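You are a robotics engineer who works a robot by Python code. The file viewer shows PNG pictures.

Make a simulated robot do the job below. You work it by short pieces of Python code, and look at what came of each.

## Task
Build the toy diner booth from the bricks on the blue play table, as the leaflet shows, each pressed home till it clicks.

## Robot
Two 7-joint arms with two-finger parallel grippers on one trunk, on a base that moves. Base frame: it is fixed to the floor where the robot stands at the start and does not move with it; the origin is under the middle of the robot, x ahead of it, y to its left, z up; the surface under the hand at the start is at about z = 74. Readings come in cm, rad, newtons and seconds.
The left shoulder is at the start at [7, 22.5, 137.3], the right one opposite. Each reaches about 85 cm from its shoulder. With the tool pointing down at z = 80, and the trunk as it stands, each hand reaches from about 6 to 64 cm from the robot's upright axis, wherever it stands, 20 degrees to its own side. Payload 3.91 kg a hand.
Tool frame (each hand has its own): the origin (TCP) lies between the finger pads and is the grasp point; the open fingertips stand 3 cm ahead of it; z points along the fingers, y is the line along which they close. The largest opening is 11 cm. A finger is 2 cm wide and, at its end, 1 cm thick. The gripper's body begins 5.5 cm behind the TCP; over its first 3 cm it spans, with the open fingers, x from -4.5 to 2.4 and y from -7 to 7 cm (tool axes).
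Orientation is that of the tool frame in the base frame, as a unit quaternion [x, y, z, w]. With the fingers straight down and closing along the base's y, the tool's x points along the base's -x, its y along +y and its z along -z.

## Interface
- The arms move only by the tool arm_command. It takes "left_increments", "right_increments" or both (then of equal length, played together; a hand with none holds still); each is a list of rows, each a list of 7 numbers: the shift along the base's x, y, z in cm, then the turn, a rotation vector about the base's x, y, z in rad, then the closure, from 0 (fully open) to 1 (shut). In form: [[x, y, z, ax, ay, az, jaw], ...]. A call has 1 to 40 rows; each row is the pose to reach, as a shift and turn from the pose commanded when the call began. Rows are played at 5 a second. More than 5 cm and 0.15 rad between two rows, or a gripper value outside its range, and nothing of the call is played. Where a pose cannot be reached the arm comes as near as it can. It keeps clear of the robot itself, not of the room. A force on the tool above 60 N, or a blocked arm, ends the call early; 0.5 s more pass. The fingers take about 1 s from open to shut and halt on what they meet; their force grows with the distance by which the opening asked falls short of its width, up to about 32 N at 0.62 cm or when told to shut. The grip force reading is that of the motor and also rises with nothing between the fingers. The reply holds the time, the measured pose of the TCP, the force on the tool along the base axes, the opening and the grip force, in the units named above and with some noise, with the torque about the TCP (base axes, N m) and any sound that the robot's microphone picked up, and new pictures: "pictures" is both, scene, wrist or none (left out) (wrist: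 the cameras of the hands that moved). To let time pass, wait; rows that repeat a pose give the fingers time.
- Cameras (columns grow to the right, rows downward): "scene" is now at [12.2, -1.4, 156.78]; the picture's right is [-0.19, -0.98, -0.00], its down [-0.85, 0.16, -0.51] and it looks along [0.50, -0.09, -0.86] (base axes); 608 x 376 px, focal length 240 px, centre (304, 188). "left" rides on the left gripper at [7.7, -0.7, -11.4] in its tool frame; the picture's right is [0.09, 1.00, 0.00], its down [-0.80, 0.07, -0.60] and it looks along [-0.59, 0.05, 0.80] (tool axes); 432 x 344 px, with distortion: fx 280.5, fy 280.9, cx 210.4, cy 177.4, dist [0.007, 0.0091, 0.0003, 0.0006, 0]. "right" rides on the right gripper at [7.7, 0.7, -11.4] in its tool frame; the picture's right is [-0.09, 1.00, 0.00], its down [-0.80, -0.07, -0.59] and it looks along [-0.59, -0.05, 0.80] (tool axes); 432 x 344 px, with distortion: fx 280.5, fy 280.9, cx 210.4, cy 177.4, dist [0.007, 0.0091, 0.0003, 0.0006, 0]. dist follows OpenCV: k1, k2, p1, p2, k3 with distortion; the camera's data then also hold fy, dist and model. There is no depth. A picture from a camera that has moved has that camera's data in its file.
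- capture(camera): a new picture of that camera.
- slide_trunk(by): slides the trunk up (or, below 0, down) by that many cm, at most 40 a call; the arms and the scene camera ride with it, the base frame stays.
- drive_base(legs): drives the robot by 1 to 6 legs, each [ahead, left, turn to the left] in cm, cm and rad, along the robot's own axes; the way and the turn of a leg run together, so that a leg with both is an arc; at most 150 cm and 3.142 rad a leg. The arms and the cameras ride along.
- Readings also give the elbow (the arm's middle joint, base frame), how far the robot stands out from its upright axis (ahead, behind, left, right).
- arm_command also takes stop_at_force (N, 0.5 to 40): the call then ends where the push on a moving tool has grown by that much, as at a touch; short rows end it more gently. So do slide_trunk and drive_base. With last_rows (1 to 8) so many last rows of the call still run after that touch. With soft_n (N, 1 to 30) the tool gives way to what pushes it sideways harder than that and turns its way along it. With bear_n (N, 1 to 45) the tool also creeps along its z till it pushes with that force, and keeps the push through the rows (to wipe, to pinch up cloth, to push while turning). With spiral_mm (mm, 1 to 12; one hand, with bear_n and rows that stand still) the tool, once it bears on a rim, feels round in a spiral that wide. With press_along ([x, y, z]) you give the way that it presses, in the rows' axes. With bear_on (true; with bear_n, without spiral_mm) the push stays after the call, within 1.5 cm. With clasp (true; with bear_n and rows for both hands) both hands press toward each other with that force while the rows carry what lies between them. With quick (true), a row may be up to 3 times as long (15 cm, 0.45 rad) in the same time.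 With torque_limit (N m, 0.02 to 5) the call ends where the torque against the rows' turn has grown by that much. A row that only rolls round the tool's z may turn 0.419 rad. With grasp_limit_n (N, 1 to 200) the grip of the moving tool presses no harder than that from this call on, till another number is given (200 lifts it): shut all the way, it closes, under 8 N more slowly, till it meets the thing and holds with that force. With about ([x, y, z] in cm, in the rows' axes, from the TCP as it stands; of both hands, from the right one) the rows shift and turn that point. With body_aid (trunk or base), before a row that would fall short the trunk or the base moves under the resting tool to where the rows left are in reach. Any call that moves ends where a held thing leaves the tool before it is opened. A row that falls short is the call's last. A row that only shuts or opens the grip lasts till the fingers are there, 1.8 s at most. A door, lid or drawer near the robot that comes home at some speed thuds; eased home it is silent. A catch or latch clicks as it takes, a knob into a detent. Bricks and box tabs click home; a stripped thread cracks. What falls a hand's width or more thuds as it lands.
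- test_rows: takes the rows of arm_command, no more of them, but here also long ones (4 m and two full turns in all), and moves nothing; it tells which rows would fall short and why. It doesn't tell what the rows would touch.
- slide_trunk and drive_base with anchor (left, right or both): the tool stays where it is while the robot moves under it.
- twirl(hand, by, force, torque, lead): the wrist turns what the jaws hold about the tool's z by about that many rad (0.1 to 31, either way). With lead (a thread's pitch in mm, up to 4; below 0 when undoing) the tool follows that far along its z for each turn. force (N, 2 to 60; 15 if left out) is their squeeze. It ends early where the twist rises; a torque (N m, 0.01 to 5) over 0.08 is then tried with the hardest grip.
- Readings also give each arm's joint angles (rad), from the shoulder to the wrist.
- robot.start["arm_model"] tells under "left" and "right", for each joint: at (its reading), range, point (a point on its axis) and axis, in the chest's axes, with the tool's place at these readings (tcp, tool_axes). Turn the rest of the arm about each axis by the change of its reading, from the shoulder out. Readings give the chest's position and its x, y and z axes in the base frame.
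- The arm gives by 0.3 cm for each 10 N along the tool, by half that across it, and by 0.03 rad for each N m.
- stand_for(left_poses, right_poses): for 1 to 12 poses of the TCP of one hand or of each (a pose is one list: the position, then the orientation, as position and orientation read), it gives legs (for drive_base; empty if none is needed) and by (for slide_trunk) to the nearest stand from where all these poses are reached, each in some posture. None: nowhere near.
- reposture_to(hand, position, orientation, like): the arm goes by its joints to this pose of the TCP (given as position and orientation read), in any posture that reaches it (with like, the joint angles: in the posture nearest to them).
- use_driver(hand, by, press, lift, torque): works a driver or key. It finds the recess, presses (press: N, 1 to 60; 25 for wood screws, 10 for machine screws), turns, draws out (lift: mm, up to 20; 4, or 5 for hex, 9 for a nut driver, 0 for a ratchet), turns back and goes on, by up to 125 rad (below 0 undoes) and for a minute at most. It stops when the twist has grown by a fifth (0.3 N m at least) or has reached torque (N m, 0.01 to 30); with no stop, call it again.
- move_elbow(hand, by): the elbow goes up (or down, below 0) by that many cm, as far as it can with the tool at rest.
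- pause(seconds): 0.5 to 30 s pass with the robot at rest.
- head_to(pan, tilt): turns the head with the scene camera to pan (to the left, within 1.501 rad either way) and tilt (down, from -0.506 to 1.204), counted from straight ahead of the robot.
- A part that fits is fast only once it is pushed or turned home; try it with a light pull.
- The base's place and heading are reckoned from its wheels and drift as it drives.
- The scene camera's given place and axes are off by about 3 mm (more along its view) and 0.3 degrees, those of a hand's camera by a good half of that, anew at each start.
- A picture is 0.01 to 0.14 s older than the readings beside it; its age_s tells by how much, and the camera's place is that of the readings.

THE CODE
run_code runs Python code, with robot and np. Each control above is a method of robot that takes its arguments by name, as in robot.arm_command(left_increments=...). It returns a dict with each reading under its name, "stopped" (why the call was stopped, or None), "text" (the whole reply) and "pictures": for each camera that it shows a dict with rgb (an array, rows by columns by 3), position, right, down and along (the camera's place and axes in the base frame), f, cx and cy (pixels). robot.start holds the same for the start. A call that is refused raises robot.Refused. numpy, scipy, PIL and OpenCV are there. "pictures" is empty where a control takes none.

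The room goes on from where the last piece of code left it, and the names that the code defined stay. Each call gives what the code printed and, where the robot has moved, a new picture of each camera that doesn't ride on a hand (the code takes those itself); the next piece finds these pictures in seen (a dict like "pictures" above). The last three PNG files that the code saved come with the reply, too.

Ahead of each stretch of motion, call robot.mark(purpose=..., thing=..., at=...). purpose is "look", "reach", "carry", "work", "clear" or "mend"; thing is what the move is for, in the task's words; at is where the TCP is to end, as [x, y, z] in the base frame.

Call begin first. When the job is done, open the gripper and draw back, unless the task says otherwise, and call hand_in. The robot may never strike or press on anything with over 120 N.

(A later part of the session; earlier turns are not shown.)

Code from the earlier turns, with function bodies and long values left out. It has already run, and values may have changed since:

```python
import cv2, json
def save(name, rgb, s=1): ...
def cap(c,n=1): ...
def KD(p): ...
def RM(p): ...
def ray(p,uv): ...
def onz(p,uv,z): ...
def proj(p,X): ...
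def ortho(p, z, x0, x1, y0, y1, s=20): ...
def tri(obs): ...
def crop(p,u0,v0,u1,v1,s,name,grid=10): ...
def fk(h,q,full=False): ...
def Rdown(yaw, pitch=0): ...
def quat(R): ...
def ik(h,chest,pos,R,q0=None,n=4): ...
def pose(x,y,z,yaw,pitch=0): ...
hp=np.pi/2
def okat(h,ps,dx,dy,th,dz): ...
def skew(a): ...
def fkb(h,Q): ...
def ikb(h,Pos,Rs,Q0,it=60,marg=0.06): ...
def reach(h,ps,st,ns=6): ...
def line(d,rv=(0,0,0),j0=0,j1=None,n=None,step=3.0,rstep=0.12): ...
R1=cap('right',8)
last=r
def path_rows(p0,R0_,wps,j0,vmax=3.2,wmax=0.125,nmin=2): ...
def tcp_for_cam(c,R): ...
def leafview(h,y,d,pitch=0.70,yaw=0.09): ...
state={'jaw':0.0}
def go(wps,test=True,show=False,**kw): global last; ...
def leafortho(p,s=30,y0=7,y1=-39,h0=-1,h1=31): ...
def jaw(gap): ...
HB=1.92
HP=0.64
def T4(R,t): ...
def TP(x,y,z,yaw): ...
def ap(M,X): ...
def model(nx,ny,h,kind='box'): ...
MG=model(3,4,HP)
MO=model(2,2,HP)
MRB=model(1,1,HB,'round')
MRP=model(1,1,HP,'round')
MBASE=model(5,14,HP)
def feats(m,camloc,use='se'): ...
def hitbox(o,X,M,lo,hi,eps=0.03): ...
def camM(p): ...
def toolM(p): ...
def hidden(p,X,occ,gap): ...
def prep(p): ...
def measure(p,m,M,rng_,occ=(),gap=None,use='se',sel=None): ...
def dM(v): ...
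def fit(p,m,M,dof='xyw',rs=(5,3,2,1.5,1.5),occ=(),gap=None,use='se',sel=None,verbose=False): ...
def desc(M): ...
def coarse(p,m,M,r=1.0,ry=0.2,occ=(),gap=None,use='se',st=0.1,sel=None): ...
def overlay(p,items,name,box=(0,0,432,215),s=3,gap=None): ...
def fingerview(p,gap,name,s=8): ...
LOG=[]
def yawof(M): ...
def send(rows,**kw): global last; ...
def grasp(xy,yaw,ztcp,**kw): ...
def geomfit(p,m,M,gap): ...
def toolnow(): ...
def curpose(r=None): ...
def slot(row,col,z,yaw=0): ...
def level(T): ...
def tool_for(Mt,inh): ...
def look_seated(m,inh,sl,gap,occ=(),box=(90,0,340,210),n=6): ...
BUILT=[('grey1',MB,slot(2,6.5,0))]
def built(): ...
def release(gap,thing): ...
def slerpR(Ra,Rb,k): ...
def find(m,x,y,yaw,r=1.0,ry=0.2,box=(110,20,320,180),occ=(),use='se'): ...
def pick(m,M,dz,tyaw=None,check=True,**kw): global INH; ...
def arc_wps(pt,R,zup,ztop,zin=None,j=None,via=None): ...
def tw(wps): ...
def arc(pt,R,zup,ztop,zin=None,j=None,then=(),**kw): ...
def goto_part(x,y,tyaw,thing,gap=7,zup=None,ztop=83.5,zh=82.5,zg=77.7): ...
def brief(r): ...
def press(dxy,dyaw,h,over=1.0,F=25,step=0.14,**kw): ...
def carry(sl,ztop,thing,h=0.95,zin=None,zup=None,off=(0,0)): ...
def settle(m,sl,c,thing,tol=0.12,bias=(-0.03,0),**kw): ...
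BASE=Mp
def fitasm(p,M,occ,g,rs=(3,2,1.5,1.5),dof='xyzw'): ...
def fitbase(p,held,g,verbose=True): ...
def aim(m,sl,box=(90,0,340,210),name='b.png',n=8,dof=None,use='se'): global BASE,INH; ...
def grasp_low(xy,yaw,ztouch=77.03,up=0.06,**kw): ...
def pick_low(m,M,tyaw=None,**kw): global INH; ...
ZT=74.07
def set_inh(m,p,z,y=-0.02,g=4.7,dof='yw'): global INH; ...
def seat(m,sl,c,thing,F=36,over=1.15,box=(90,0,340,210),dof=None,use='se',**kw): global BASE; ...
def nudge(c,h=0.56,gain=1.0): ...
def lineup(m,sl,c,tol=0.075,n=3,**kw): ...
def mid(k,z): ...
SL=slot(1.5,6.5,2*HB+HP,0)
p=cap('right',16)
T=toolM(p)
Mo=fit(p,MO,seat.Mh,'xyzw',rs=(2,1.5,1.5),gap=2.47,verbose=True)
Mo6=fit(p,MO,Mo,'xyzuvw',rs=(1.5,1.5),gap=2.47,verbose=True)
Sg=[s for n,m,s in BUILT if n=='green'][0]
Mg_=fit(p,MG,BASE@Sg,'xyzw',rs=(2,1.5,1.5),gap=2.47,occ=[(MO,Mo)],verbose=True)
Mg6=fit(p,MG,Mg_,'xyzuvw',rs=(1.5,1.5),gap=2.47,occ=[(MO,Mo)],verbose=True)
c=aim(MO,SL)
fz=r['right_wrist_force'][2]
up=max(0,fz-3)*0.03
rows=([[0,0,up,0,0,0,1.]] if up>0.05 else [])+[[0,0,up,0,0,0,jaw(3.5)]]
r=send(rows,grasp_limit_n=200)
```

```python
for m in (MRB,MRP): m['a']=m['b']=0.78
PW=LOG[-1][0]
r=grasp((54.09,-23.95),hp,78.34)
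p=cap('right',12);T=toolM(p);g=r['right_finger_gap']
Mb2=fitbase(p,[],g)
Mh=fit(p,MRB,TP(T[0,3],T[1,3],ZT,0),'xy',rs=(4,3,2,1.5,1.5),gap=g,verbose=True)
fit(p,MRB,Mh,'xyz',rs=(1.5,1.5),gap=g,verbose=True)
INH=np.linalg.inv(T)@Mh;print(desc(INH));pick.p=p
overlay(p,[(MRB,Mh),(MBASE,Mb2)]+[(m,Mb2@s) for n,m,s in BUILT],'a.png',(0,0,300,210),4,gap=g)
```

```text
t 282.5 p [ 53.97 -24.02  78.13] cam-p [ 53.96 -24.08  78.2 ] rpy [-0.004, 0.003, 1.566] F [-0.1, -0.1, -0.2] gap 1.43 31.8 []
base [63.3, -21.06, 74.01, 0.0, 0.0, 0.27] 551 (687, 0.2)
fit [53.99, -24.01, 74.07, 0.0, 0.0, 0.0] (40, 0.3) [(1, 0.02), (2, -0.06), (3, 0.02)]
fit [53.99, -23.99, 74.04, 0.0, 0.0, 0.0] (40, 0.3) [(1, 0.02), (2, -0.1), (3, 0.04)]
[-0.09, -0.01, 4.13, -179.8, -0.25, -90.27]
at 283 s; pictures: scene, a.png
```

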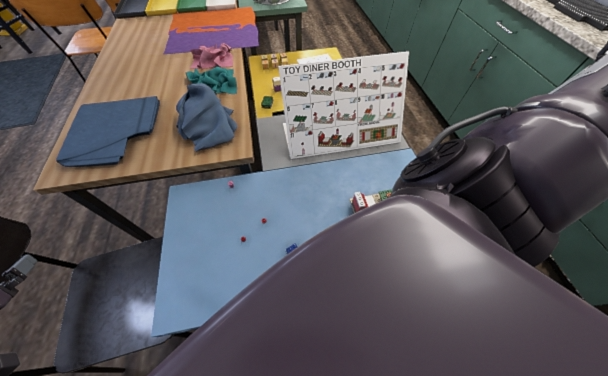

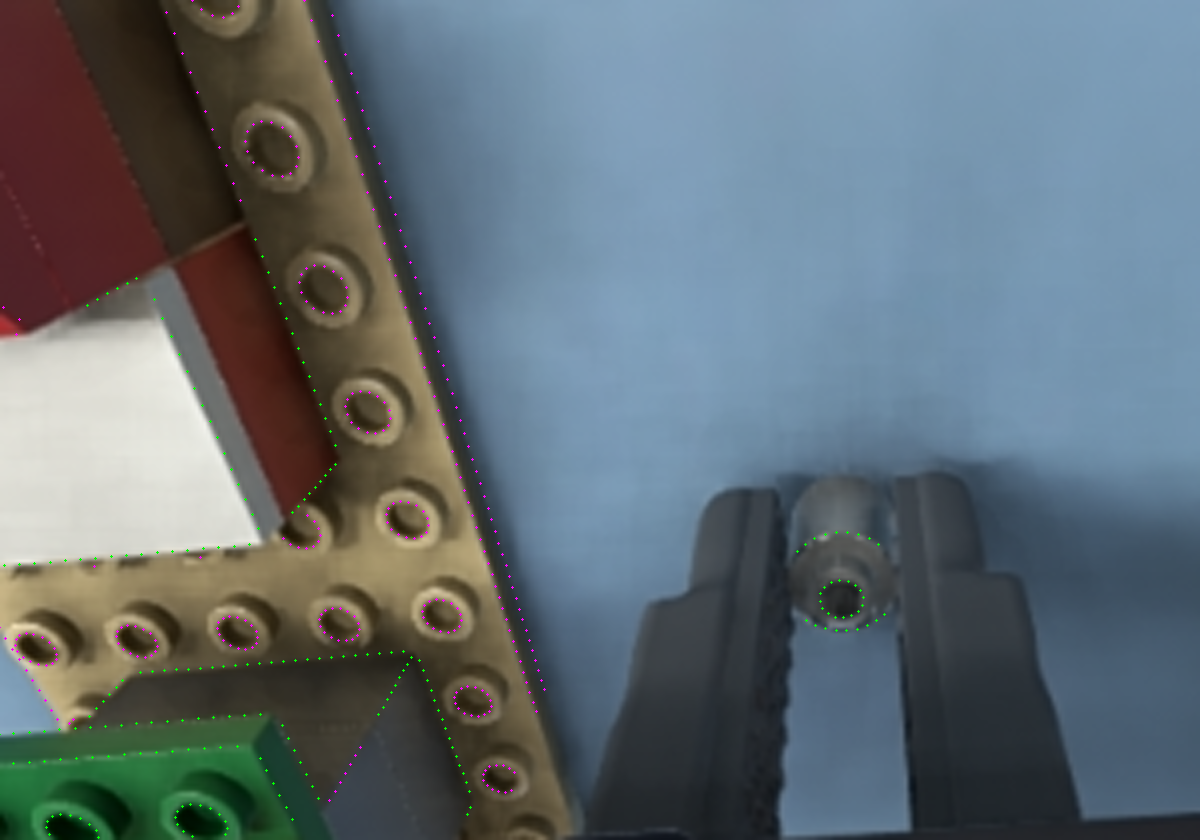

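```python
_feats=feats
def feats(m,camloc,use='se'):
    Pn,Tn,Ty,Id=_feats(m,camloc,use)
    if m['kind']=='round' and 'e' in use:
        a0=np.arctan2(camloc[1],camloc[0]);t=a0+np.linspace(-.9,.9,11)
        Pn=np.r_[Pn,np.c_[m['a']*np.cos(t),m['a']*np.sin(t),0*t]];Tn=np.r_[Tn,np.c_[-np.sin(t),np.cos(t),0*t]];Ty=np.r_[Ty,np.full(11,3)];Id=np.r_[Id,np.full(11,-1)]
    return Pn,Tn,Ty,Id
INH[:3,:3]=Rdown(hp).T
set_inh(MRB,pick.p,4.19,g=1.43,dof='xy')
SL=slot(3,7,2*HB+HP,0);BASE=Mb2.copy();BASE[2,3]=74.06
carry(SL,86.0,'white round brick onto the table top, behind the orange plate (step 9)',zup=84.0,h=0.95,off=(.2,0),zin=85.6)
c=aim(MRB,SL,dof='xy',box=(130,50,330,200));print(c)
```

```text
in hand [-0.13, -0.02, 4.19, -180.0, 0.0, -90.0] (48, 0.38)
t 284.6 p [ 65.22 -22.03  84.16] cam-p [ 65.19 -21.96  84.27] rpy [-0.0, -0.007, 1.575] F [0.2, -0.1, -0.7] gap 1.43 32.7 []
base [63.3, -21.06, 74.1, 0.0, 0.0, 0.32] 673 (818, 0.19)
in hand [-0.14, -0.02, 4.19, -180.0, 0.0, -90.0] (52, 0.34) rel [0.3, 0.05, 0.86, 0.37, -0.02, -0.07]
(array([-0.3 , -0.05]), 0, 0.8628630968355964)
at 285 s; pictures: scene, b.png
```

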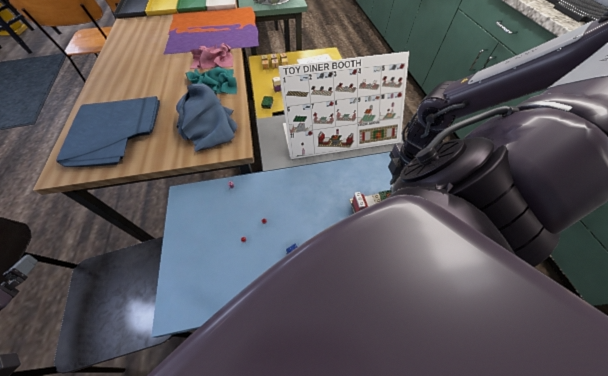

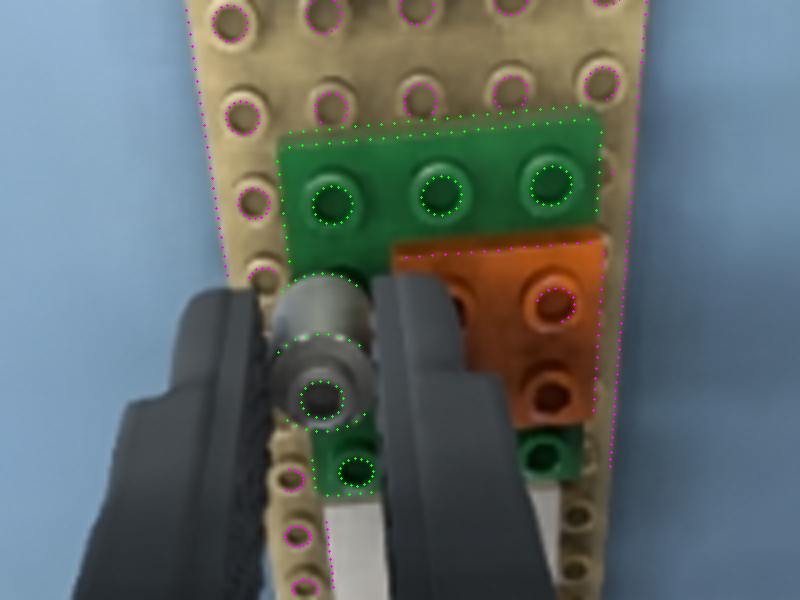

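```python
def seat2(m,sl,c,thing,F=20,dof='xy',box=(130,50,330,200),comp=(-0.01,0.03),n=6):
    global BASE
    robot.mark(purpose='work',thing=thing,at=(curpose()[0]+[c[0][0],c[0][1],-c[2]]).tolist())
    a=list(c[0]);b=list(c[0]+comp)
    r=send([a+[0,0,0,0,1.]]+[b+[0,0,0,0,1.]]*n,bear_n=F)
    click='click' in r['text']
    p=cap('right',8);T=toolM(p);g=r['right_finger_gap']
    Mh=fit(p,m,T@INH,dof,rs=(4,3,2,1.5,1.5),gap=g)
    Mp=fitbase(p,[(m,Mh)],g);rel=np.linalg.inv(Mp@sl)@Mh
    print('CLICK' if click else 'no click','in hand',desc(np.linalg.inv(T)@Mh),'rel',desc(rel))
    BASE=Mp;seat.p=p;seat.Mh=Mh;seat.rel=rel
    overlay(p,[(m,Mp@sl if click else Mh),(MBASE,Mp)]+built(),'c.png',box,5,gap=g)
    return click
def letgo(gap,thing):
    fz=last['right_wrist_force'][2];robot.mark(purpose='clear',thing=thing,at=curpose()[0].tolist())
    up=max(0,fz-1)*0.031
    return send(([[0,0,up,0,0,0,1.]] if up>0.05 else [])+[[0,0,up,0,0,0,jaw(gap)]])
c=lineup(MRB,SL,c,tol=0.06,dof='xy',box=(130,50,330,200))
if np.abs(c[0]).max()<0.08: ok=seat2(MRB,SL,c,'press the white round brick home (step 9)')
```

```text
t 285.2 p [ 64.83 -21.9   84.01] cam-p [ 64.94 -21.86  83.83] rpy [-0.002, -0.007, 1.575] F [0.2, 0.2, -0.3] gap 1.43 32.4 []
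base [63.39, -20.96, 73.96, 0.0, 0.0, 0.27] 652 (775, 0.18)
in hand [-0.14, -0.01, 4.19, -180.0, 0.0, -90.0] (52, 0.32) rel [-0.04, 0.06, 0.56, 0.41, -0.09, -0.04]
(array([ 0.04, -0.06]), 0, 0.5568988250063853)
t 285.7 p [ 64.84 -21.91  84.02] cam-p [ 64.96 -21.87  83.84] rpy [-0.002, -0.007, 1.575] F [0.6, 0.5, 0.6] gap 1.43 32.0 []
base [63.42, -20.95, 73.95, 0.0, 0.0, 0.28] 637 (771, 0.19)
in hand [-0.14, -0.01, 4.19, -180.0, 0.0, -90.0] (51, 0.32) rel [-0.05, 0.05, 0.58, 0.41, -0.09, -0.06]
(array([ 0.05, -0.05]), 0, 0.5750601589381859)
t 287.4 p [ 64.97 -21.98  83.16] cam-p [ 65.   -21.99  83.19] rpy [0.001, -0.006, 1.575] F [-0.8, 0.5, 9.1] gap 1.43 31.5 []
base [63.39, -20.99, 74.04, 0.0, 0.0, 0.23] 571 (743, 0.21)
no click in hand [-0.23, -0.02, 4.19, -180.0, 0.0, -90.0] rel [0.02, 0.05, -0.17, 0.36, 0.08, 0.02]
at 287 s; pictures: scene, b.png, c.png
```

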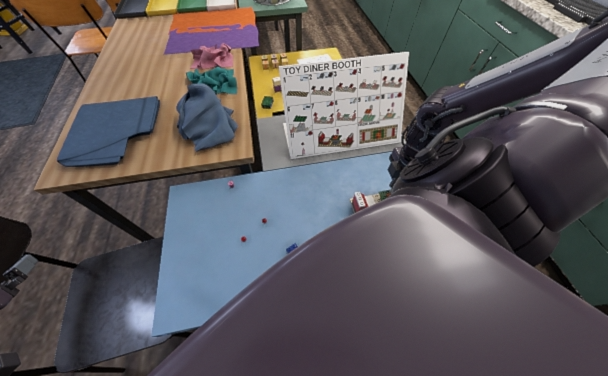

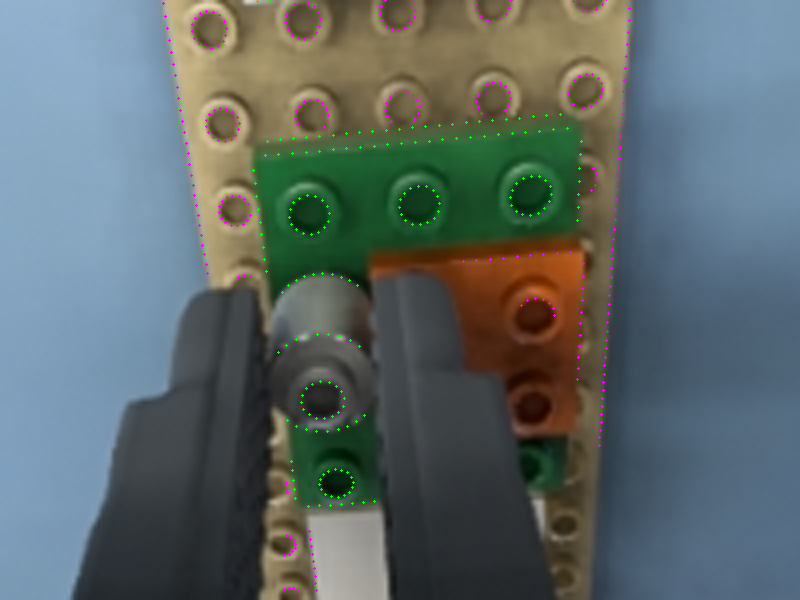

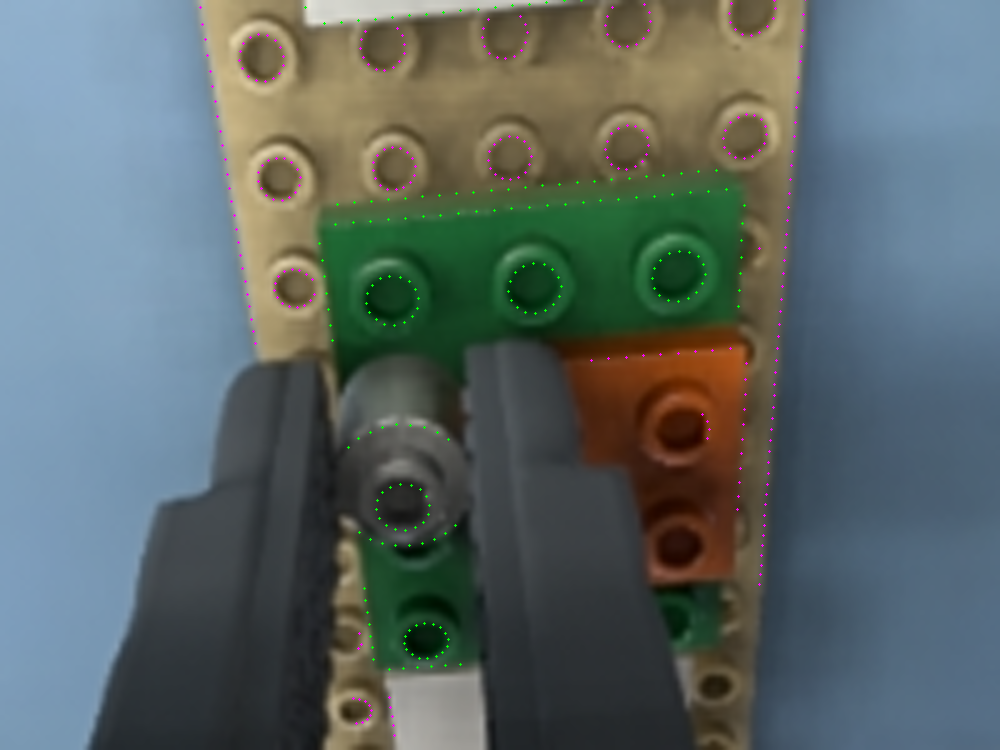

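```python
print([l for l in last['text'].split('\n') if not l.startswith(('left','chest','head','trunk','robot','stands'))])
p=cap('right',20);T=toolM(p);Mt=BASE@SL
for z0 in (0,0.35):
    Mh=fit(p,MRB,Mt@TP(0,0,z0,0),'xy',rs=(4,3,2,1.5,1.5),gap=None);q=fit.q
    Mz=fit(p,MRB,Mh,'xyz',rs=(1.5,1.5,1.5),gap=None)
    print(z0,desc(np.linalg.inv(Mt)@Mh),q,desc(np.linalg.inv(Mt)@Mz),fit.q)
Mz=fit(aim.p,MRB,aim.Mh,'xyz',rs=(1.5,1.5,1.5),gap=None);print('before',desc(np.linalg.inv(toolM(aim.p))@Mz))
a=cv2.resize(aim.p['rgb'][108:170,188:236],None,fx=12,fy=12,interpolation=cv2.INTER_CUBIC);b=cv2.resize(p['rgb'][108:170,188:236],None,fx=12,fy=12,interpolation=cv2.INTER_CUBIC)
save('c.png',np.clip(np.hstack([a,b])*1.6,0,255).astype(np.uint8))
```

```text
['clock: 287.4', 'right_position: [64.97, -21.98, 83.16]', 'right_orientation: [0.708, -0.706, -0.002, -0.001]', 'right_wrist_force: [-0.8, 0.5, 9.1]', 'right_mean force: [-2.43, -1.4, 17.0]', 'right_ft_torque: [-0.01, 0.08, 0.01]', 'right_finger_gap: 1.43', 'right_grip_force: 31.5', 'right_joint angles: [0.534, 2.044, -1.475, 2.04, -0.616, 0.031, 0.637]', 'right_elbow: [49.93, -29.67, 132.9]', "right joints allow a turn about the tool's z of: [2.443, -3.84]"]
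0 [-0.01, -0.13, 0.0, 0.0, 0.0, 0.0] (58, 0.56) [-0.01, -0.35, 0.38, 0.0, 0.0, 0.0] (60, 0.38)
0.35 [0.01, -0.12, 0.35, 0.0, 0.0, 0.0] (40, 0.49) [0.05, 0.2, -0.35, 0.0, 0.0, 0.0] (43, 0.35)
before [-0.2, -0.01, 4.32, -180.0, 0.0, -90.0]
at 287 s; pictures: c.png
```

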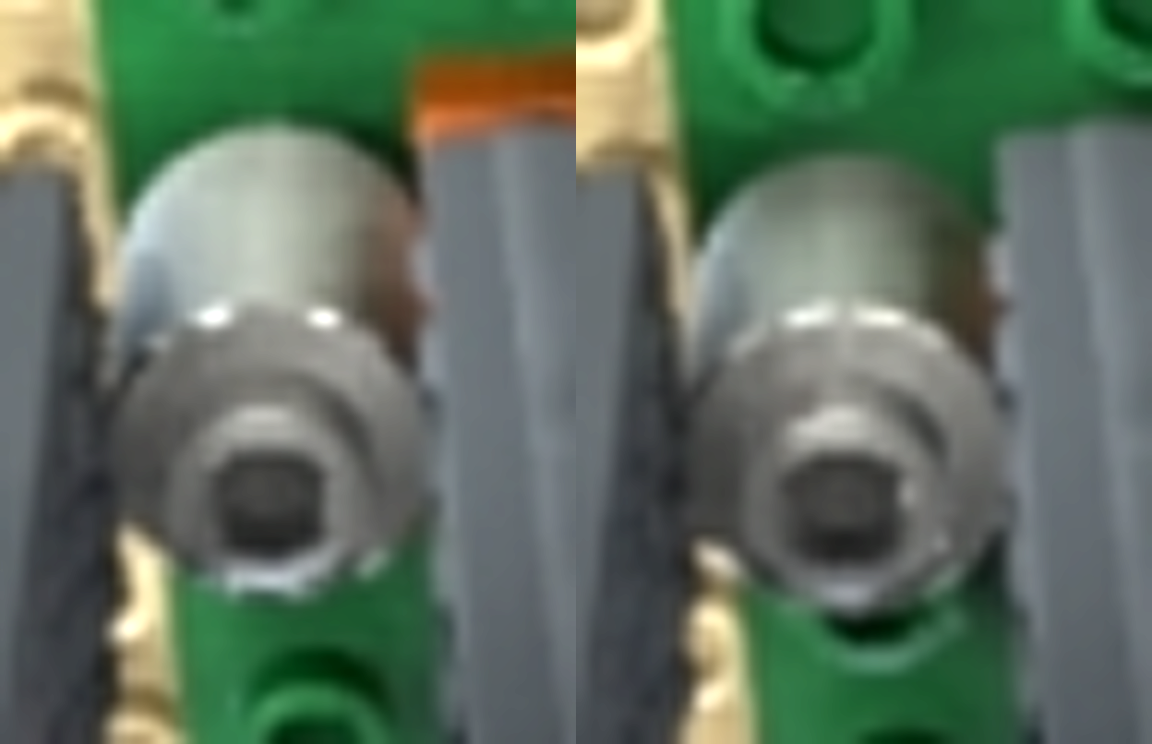

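```python
for z0,y0,u0 in ((0.35,-.1,0.12),(0.2,0,0.08),(0,0,0.05),(.4,-.2,.05)):
    M0=Mt@dM(np.array([0,y0,z0,u0,0,0]))
    Mz=fit(p,MRB,M0,'xyu',rs=(3,2,1.5,1.5),gap=1.43);q=fit.q
    Mz2=fit(p,MRB,Mz,'xyzu',rs=(1.5,1.5),gap=None)
    print(desc(np.linalg.inv(Mt)@Mz),q,desc(np.linalg.inv(Mt)@Mz2),fit.q)
    if z0==0.35: Mk=Mz
print('ref before',desc(np.linalg.inv(toolM(aim.p))@fit(aim.p,MRB,aim.Mh,'xyu',rs=(2,1.5,1.5),gap=1.43)),fit.q)
pb=dict(p);pb['rgb']=np.clip(p['rgb']*1.6,0,255).astype(np.uint8)
overlay(pb,[(MRB,Mk),(MRB,Mt@TP(50,0,0,0))],'c.png',(188,108,236,170),14)
```

```text
[0.02, -0.09, 0.35, 5.9, 0.0, 0.0] (54, 0.18) [0.02, -0.06, 0.29, 5.72, 0.0, 0.0] (62, 0.18)
[0.02, -0.02, 0.2, 5.48, 0.0, 0.0] (54, 0.18) [0.02, -0.06, 0.28, 5.69, 0.0, 0.0] (63, 0.19)
[0.03, 0.07, 0.0, 4.86, 0.0, 0.0] (56, 0.26) [0.02, -0.06, 0.27, 5.65, 0.0, 0.0] (65, 0.19)
[0.02, -0.12, 0.4, 6.03, 0.0, 0.0] (54, 0.17) [0.02, -0.07, 0.29, 5.74, 0.0, 0.0] (62, 0.18)
ref before [-0.15, -0.01, 4.19, -179.51, 0.0, -90.0] (51, 0.28)
at 287 s; pictures: c.png
```

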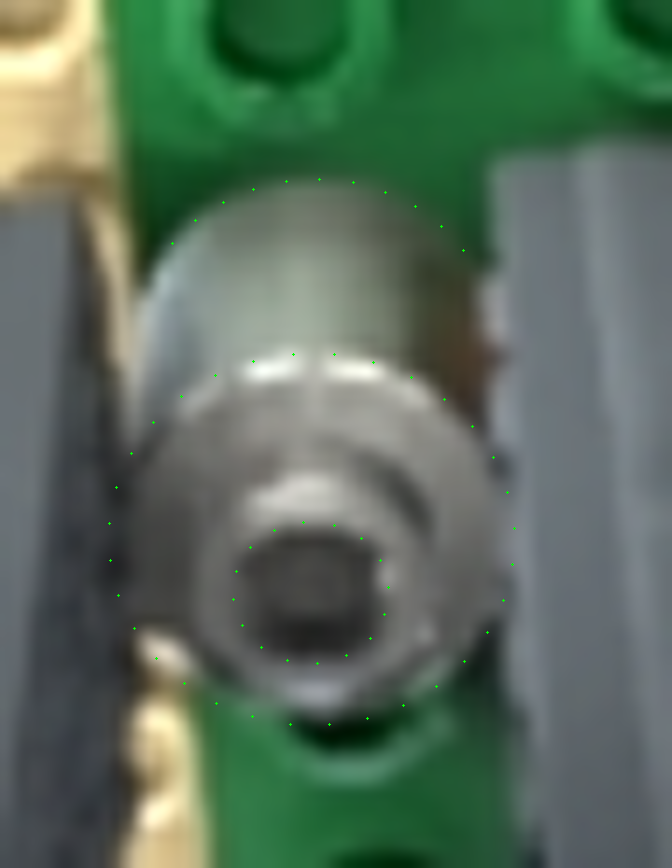

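```python
robot.mark(purpose='mend',thing='stand the white round brick upright on its stud',at=(curpose()[0]+[0,.15,.2]).tolist())
send([[0,0.08,0.15,0,0,0,1.],[0,0.15,0.22,0,0,0,1.],[0,0.15,0.22,0,0,0,jaw(2.5)]])
def where(m,sl,z0=0.35,box=(170,90,260,180),s=10,n=14):
    global BASE
    p=cap('right',n);g=last['right_finger_gap'];T=toolM(p)
    BASE=fitbase(p,[(m,BASE@sl@TP(0,0,z0,0))],g);Mt=BASE@sl
    Ma=fit(p,m,Mt@TP(0,0,z0,0),'xy',rs=(4,3,2,1.5,1.5),gap=g);q=fit.q
    Mb=fit(p,m,Ma,'xyuv' if m['h']>1 else 'xyz',rs=(2,1.5,1.5),gap=g)
    print('rel',desc(np.linalg.inv(Mt)@Ma),q,'free',desc(np.linalg.inv(Mt)@Mb),fit.q,'tool rel',desc(np.linalg.inv(Mt)@T)[:3])
    pb=dict(p);pb['rgb']=np.clip(p['rgb']*1.3,0,255).astype(np.uint8);overlay(pb,[(m,Mb)],'c.png',box,s,gap=g)
    where.p=p;return Ma,Mb,T
Ma,Mb,T=where(MRB,SL)
```

```text
t 288.4 p [ 65.04 -21.87  83.13] cam-p [ 65.   -21.86  83.14] rpy [0.004, -0.003, 1.577] F [0.5, -0.4, 2.3] gap 2.54 0.1 []
base [62.91, -20.89, 73.99, 0.0, 0.0, -0.9] 627 (774, 0.18)
rel [0.05, -0.32, 0.35, 0.0, 0.0, -0.0] (56, 0.26) free [0.03, -0.32, 0.35, -0.01, 0.36, -0.0] (56, 0.27) tool rel [0.51, -0.13, 4.02]
at 288 s; pictures: scene, c.png
```

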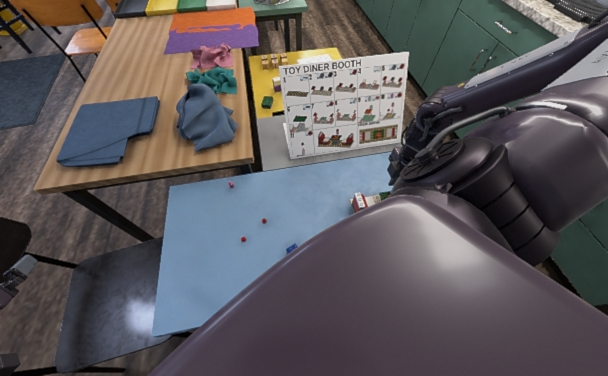

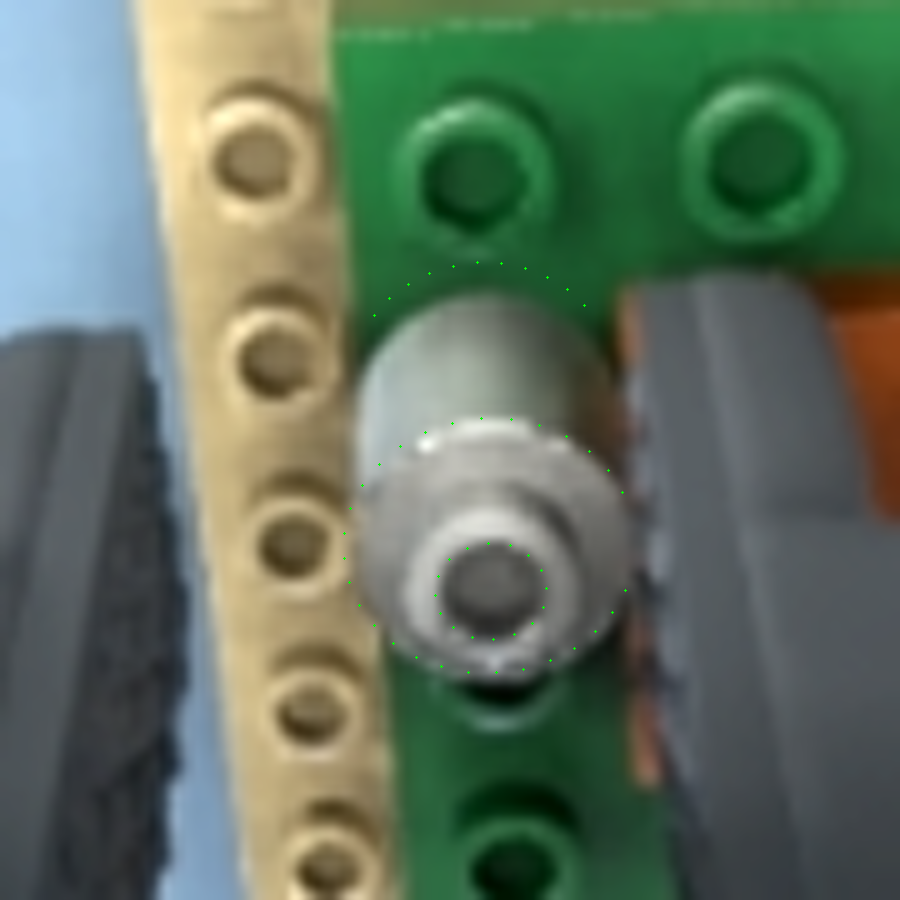

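```python
def full_round(p,m,Mt,g,show=True):
    out=[]
    for z0,y0,u0 in ((0.35,-.1,0.1),(0.2,0,0.08),(0,0,0.0),(0,0,0.05),(.35,0,0),(.35,.1,-.1)):
        Mz=fit(p,m,Mt@dM(np.array([0,y0,z0,u0,0,0])),'xyuv',rs=(3,2,1.5,1.5),gap=g)
        Mz=fit(p,m,Mz,'xyzuv',rs=(1.5,1.5),gap=g);out.append(((np.abs(fit.res)<.4).sum(),Mz,fit.q))
    out.sort(key=lambda t:-t[0])
    for s,Mz,q in out[:3]: print(s,q,desc(np.linalg.inv(Mt)@Mz))
    return out[0][1]
p=where.p;Mt=BASE@SL
Mk=full_round(p,MRB,Mt,None)
pb=dict(p);pb['rgb']=np.clip(p['rgb']*1.3,0,255).astype(np.uint8);overlay(pb,[(MRB,Mk),(MBASE,BASE)]+built(),'c.png',(170,90,260,180),10)
```

```text
62 (67, 0.1) [0.01, 0.01, 0.11, 4.77, 0.83, 0.08]
62 (67, 0.1) [0.01, 0.01, 0.11, 4.77, 0.83, 0.07]
62 (67, 0.1) [0.01, 0.01, 0.11, 4.77, 0.83, 0.03]
at 288 s; pictures: c.png
```

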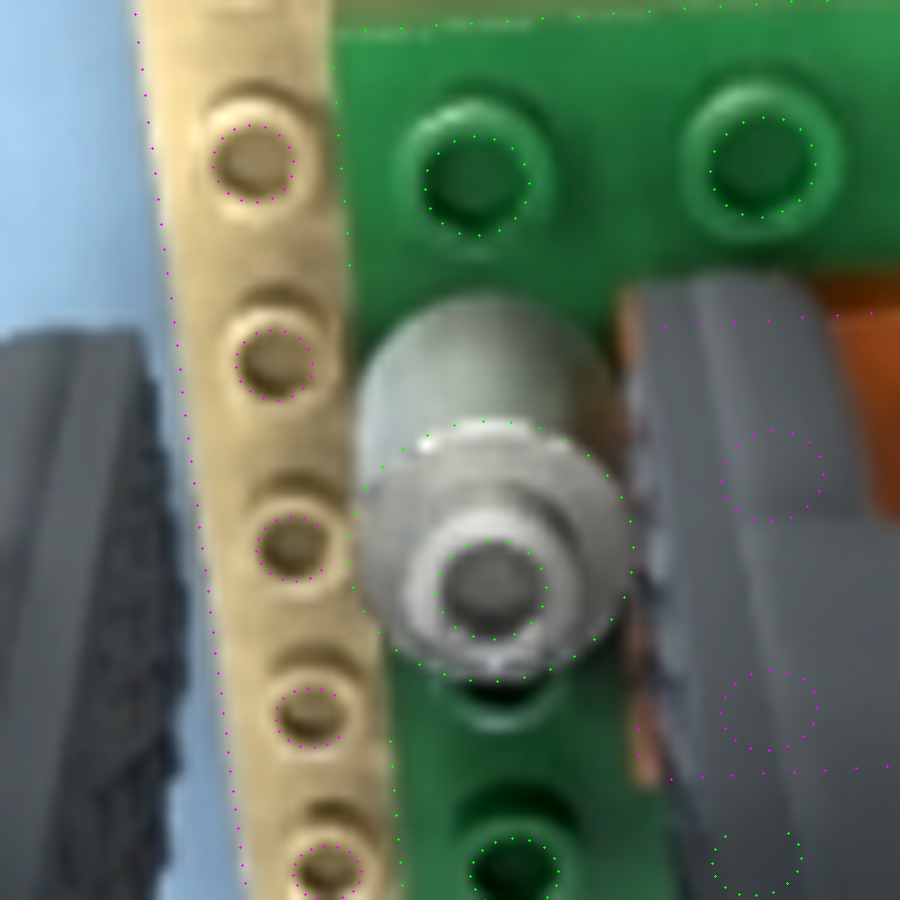

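```python
j=state['jaw']
robot.mark(purpose='mend',thing='shut fingertips over the white round brick, to press it from the top',at=(curpose()[0]+[-.5,.1,1.9]).tolist())
send([[0,0,0.4,0,0,0,j],[-0.3,0.03,1.1,0,0,0,j],[-0.45,0.06,1.9,0,0,0,j],[-0.5,0.1,2.3,0,0,0,j],[-0.5,0.1,2.3,0,0,0,j],[-0.5,0.1,2.3,0,0,0,1.0]])
p=cap('right',12);T=toolM(p);BASE=fitbase(p,[(MRB,BASE@SL)],0.0);Mt=BASE@SL
print('tool rel',desc(np.linalg.inv(Mt)@T))
overlay(p,[(MRB,Mt@dM(np.array([0,0,.15,.083,0,0]))),(MBASE,BASE)]+built(),'c.png',(130,50,300,190),6,gap=0)
```

```text
t 290.2 p [ 64.38 -21.73  85.42] cam-p [ 64.38 -21.83  85.37] rpy [-0.005, -0.005, 1.575] F [-0.6, 0.3, -0.4] gap 0.02 22.0 []
base [62.85, -20.93, 73.99, 0.0, 0.0, -0.98] 694 (851, 0.19)
tool rel [-0.05, -0.07, 6.27, -179.69, 0.3, -88.78]
at 290 s; pictures: scene, c.png
```

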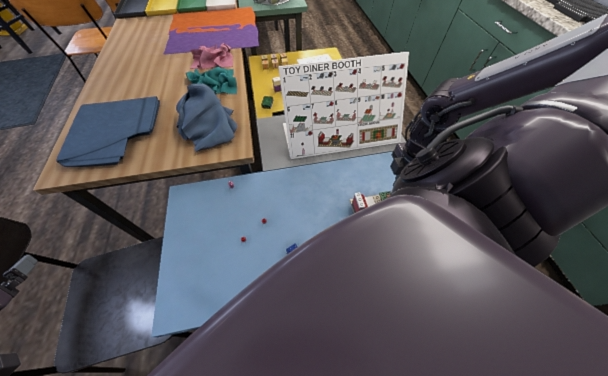

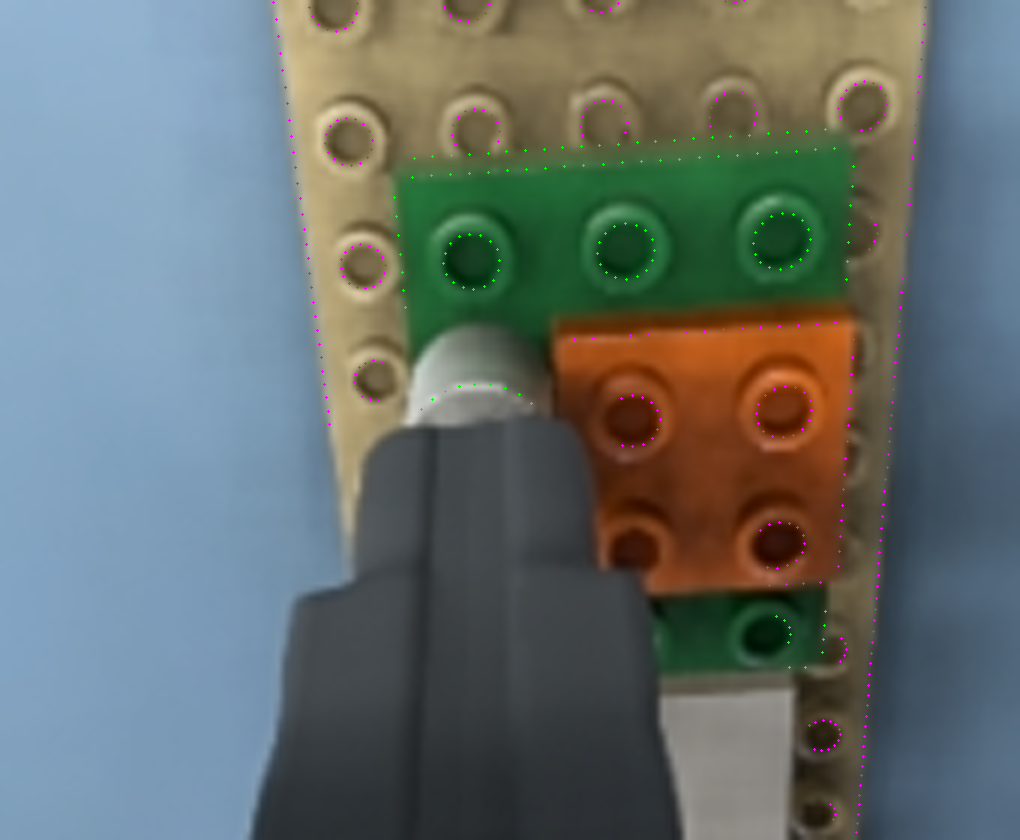

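```python
robot.mark(purpose='work',thing='press the white round brick home from the top (step 9)',at=(curpose()[0]+[0,.15,-.9]).tolist())
r=send([[0,y,0,0,0,0,1.] for y in (0,0,0.05,0.12,0.17,0.2,0.2,0.2,0.2,0.2)],bear_n=22)
print(r.get('right_mean force'))
p=cap('right',12);T=toolM(p);BASE=fitbase(p,[(MRB,BASE@SL)],0.0);Mt=BASE@SL
print('tool rel',desc(np.linalg.inv(Mt)@T))
overlay(p,[(MRB,Mt),(MBASE,BASE)]+built(),'c.png',(160,70,280,170),8,gap=0)
```

```text
t 292.4 p [ 64.45 -21.73  84.51] cam-p [ 64.48 -21.69  84.44] rpy [-0.005, 0.002, 1.576] F [0.3, -1.5, 21.8] gap 0.02 22.2 ['heard: click']
[-0.75, -1.9, 21.52]
base [62.94, -20.95, 74.02, 0.0, 0.0, -0.86] 679 (836, 0.19)
tool rel [-0.05, 0.09, 5.29, -179.7, -0.12, -88.83]
at 292 s; pictures: scene, c.png
```

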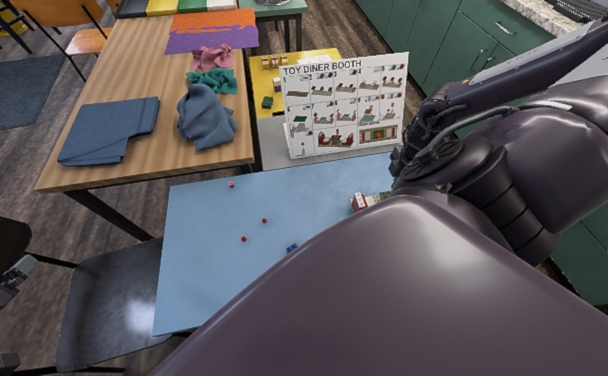

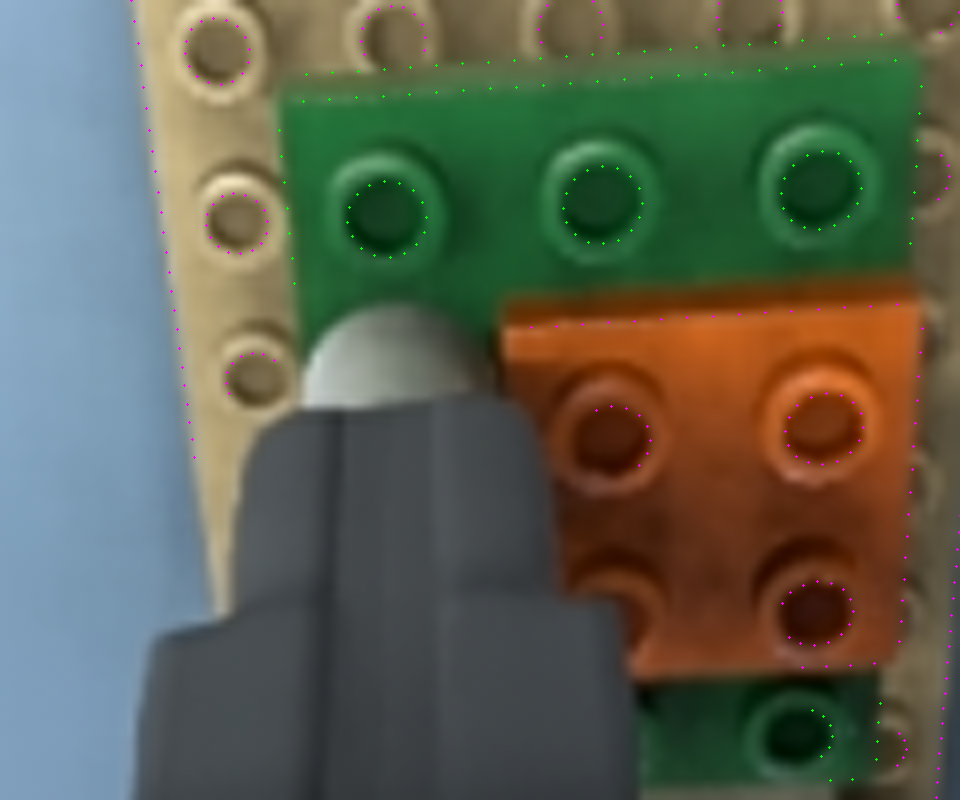

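```python
BUILT.append(('white',MRB,SL))
Mr1=fit(R1,MRP,coarse(R1,MRP,TP(64.3,18.2,74.0,0),r=.7,ry=0,gap=11),'xy',gap=11,verbose=True)
Mr2=fit(R1,MRP,coarse(R1,MRP,TP(59.7,24.7,74.0,0),r=.7,ry=0,gap=11),'xy',gap=11,verbose=True)
robot.mark(purpose='clear',thing='white round brick, clicked home',at=(curpose()[0]+[0,0,1]).tolist())
send([[0,0,0.6,0,0,0,1.],[0,0,1.5,0,0,0,1.]])
goto_part(Mr1[0,3],Mr1[1,3],hp,'red round plate (step 10)',gap=2.6,zup=86.0,ztop=86.3,zh=79.2,zg=77.8)
M=find(MRP,Mr1[0,3],Mr1[1,3],0,r=.6,ry=0,box=(150,70,280,170))
```

```text
fit [64.93, 18.26, 74.0, 0.0, 0.0, 0.0] (67, 0.22) [(1, 0.01), (2, -0.22), (3, -0.2)]
fit [60.18, 24.84, 74.0, 0.0, 0.0, 0.0] (64, 0.2) [(1, 0.07), (2, 0.06), (3, -0.28)]
t 293.3 p [ 64.25 -21.58  85.06] cam-p [ 64.28 -21.49  85.16] rpy [-0.0, -0.003, 1.576] F [-0.4, 0.4, 1.2] gap 0.02 22.3 []
t 297.0 p [65.01 18.1  79.16] cam-p [65.06 18.16 79.13] rpy [0.002, -0.0, 1.576] F [0.2, 0.4, 0.3] gap 2.59 0.1 []
[1.232, 0.822, -1.716, 1.803, -1.23, -0.312, 1.546]
fit [64.93, 18.06, 74.07, 0.0, 0.0, 0.0] (66, 0.26) [(1, -0.02), (2, 0.07), (3, -0.29)]
fit [64.94, 18.3, 73.61, 0.0, 0.0, 0.0] (65, 0.19) [(1, -0.2), (2, -0.02), (3, -0.01)]
at 297 s; pictures: scene, a.png
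```

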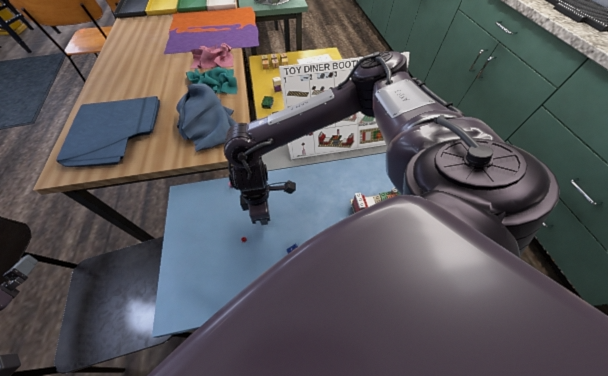

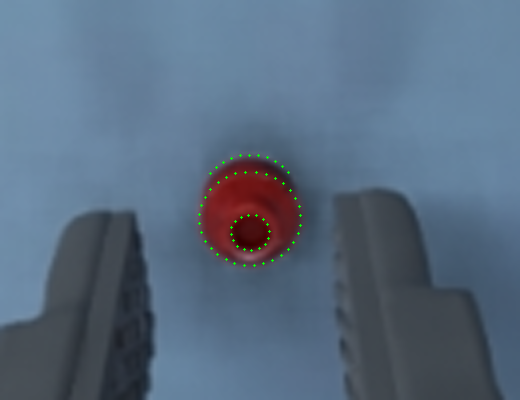

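```python
MRP['a']=MRP['b']=0.762
def zavg(): return (last['right_position'][2]+curpose()[0][2])/2
def pick_stud(m,xy,ztcp):
    global INH
    p0,Rc=curpose();dz=ztcp-zavg();zs=[zavg()+dz]
    go([((xy[0],xy[1],p0[2]+dz),Rdown(hp),jaw(2.1))],vmax=0.5)
    zs+=[last['right_position'][2],curpose()[0][2]];z=np.mean(zs);e=ztcp-z
    e=e if abs(e)>0.05 else 0;print('z',z,'fix',e)
    send(([[0,0,e,0,0,0,state['jaw']]] if e else [])+[[0,0,e,0,0,0,1.]],grasp_limit_n=20)
    z=np.mean([z+e,z+e,last['right_position'][2],curpose()[0][2]])
    p=cap('right',12);T=toolM(p);g=last['right_finger_gap']
    INH=T4(Rdown(hp).T,[0,-0.02,z-74.04])
    M0=coarse(p,m,T@INH,r=.35,ry=0,st=.05,gap=g)
    Mh=fit(p,m,M0,'xy',rs=(2,1.5,1.5),gap=g,verbose=True);fit(p,m,Mh,'xyz',rs=(1.5,1.5),gap=g,verbose=True)
    INH=np.linalg.inv(T)@Mh;print('in hand',desc(INH));pick.p=p
    pb=dict(p);pb['rgb']=np.clip(p['rgb']*1.3,0,255).astype(np.uint8);overlay(pb,[(m,Mh)],'a.png',(175,95,250,165),10)
    return g
g=pick_stud(MRP,(64.93,18.12),77.82)
```

```text
t 298.3 p [64.92 18.12 77.75] cam-p [64.79 18.2  77.82] rpy [-0.002, -0.0, 1.565] F [0.5, -0.1, -1.0] gap 2.11 0.1 []
z 77.79810305073072 fix 0
t 300.2 p [64.82 18.21 77.75] cam-p [64.95 18.2  77.73] rpy [-0.006, 0.002, 1.568] F [-1.1, 0.9, 2.3] gap 0.81 24.0 []
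fit [64.98, 18.1, 74.0, -0.09, -0.36, -0.16] (29, 0.24) [(1, -0.03), (2, -0.01), (3, -0.13)]
fit [64.99, 18.16, 73.87, -0.09, -0.36, -0.16] (30, 0.26) [(1, -0.13), (2, -0.09), (3, -0.05)]
in hand [0.1, -0.01, 3.73, 180.0, 0.0, -90.0]
at 300 s; pictures: scene, a.png
```

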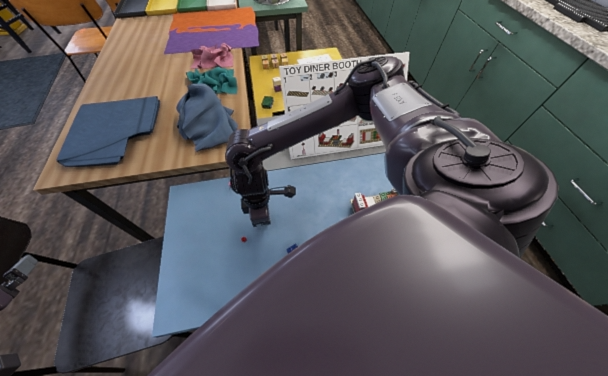

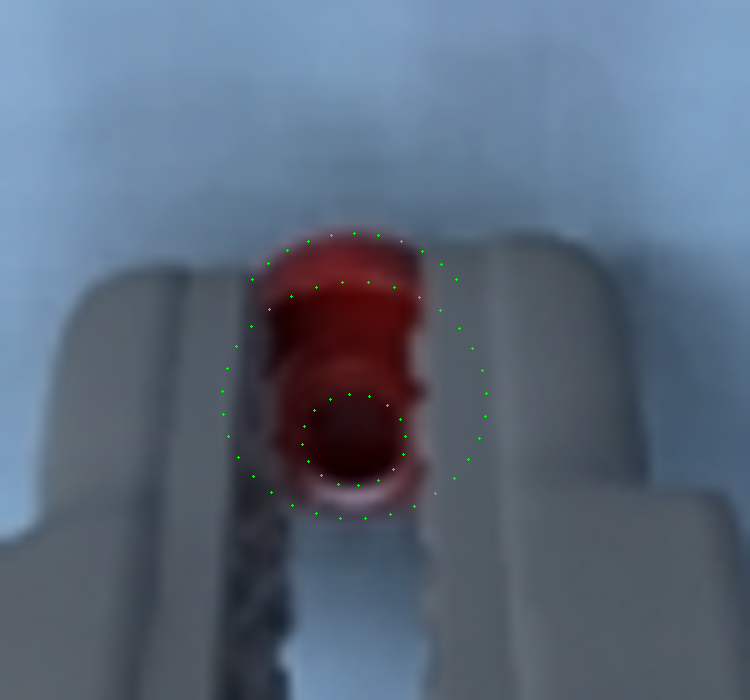

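```python
SL=slot(1,6,2*HB+2*HP,0);BASE[2,3]=74.06;BX=(130,50,300,190)
carry(SL,86.6,'red round plate onto the orange plate (step 10)',zup=81.0,h=0.9,zin=86.0)
c=aim(MRP,SL,dof='xy',box=BX);print(c)
c=lineup(MRP,SL,c,tol=0.07,dof='xy',box=BX,n=2)
overlay(aim.p,[(MRP,aim.Mh),(MBASE,BASE)]+built(),'b.png',BX,6,gap=.8)
```

```text
t 304.7 p [ 61.29 -20.16  84.51] cam-p [ 61.27 -20.16  84.54] rpy [0.003, -0.002, 1.559] F [0.4, -0.4, 0.5] gap 0.81 24.0 []
base [62.84, -20.92, 74.01, 0.0, 0.0, -0.95] 596 (742, 0.19)
in hand [0.09, -0.01, 3.73, 180.0, 0.0, -90.0] (26, 0.26) rel [0.02, -0.14, 1.04, 0.14, 0.15, 0.27]
(array([-0.02,  0.14]), 0, 1.040097342115871)
t 305.5 p [ 61.31 -19.92  84.15] cam-p [ 61.27 -19.92  84.09] rpy [0.003, -0.002, 1.559] F [-0.6, 0.2, 0.6] gap 0.81 24.1 []
base [62.94, -20.78, 73.94, 0.0, 0.0, -0.93] 608 (749, 0.19)
in hand [0.09, -0.01, 3.73, 180.0, 0.0, -90.0] (25, 0.29) rel [-0.09, -0.04, 0.67, 0.12, 0.17, 0.27]
(array([0.09, 0.04]), 0, 0.668049247628872)
t 306.1 p [ 61.45 -19.96  83.9 ] cam-p [ 61.26 -19.98  84.06] rpy [0.004, -0.004, 1.561] F [0.7, 0.6, -0.2] gap 0.81 24.4 []
base [62.83, -20.87, 74.08, 0.0, 0.0, -0.89] 569 (746, 0.23)
in hand [0.08, -0.01, 3.73, -180.0, 0.0, -90.0] (28, 0.3) rel [0.01, 0.0, 0.49, 0.21, 0.21, 0.3]
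(array([-0.01, -0.  ]), 0, 0.4892136249285812)
at 306 s; pictures: scene, b.png
```

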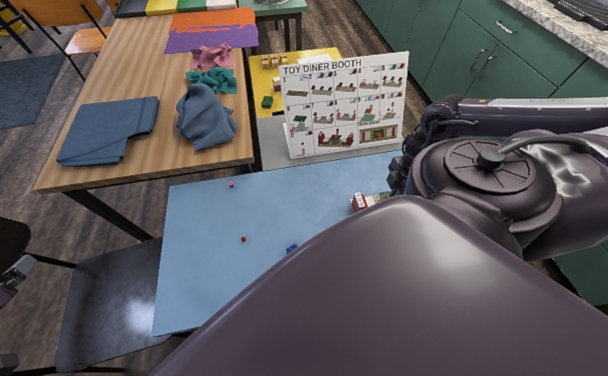

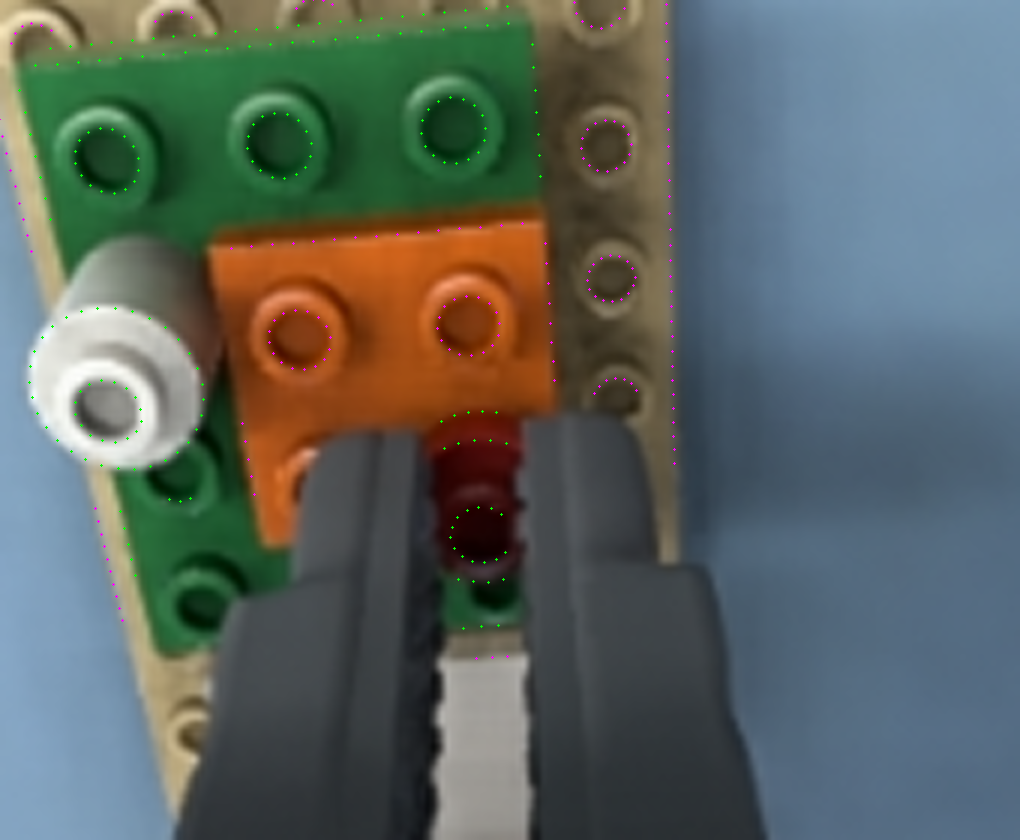

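```python
ok=seat2(MRP,SL,c,'press the red round plate home (step 10)',F=22,box=BX,comp=(-0.02,0.01),n=7)
print(last.get('right_mean force'))
```

```text
t 307.8 p [ 61.39 -19.95  83.36] cam-p [ 61.5  -19.92  83.59] rpy [-0.003, 0.001, 1.558] F [0.6, -1.8, 22.3] gap 0.83 25.0 ['heard: click']
base [63.1, -20.85, 74.19, 0.0, 0.0, -1.04] 596 (713, 0.19)
CLICK in hand [0.04, 0.0, 3.73, -180.0, 0.0, -90.0] rel [-0.01, 0.06, -0.09, -0.05, -0.16, 0.29]
[-0.3, -1.83, 20.2]
at 308 s; pictures: scene, c.png
```

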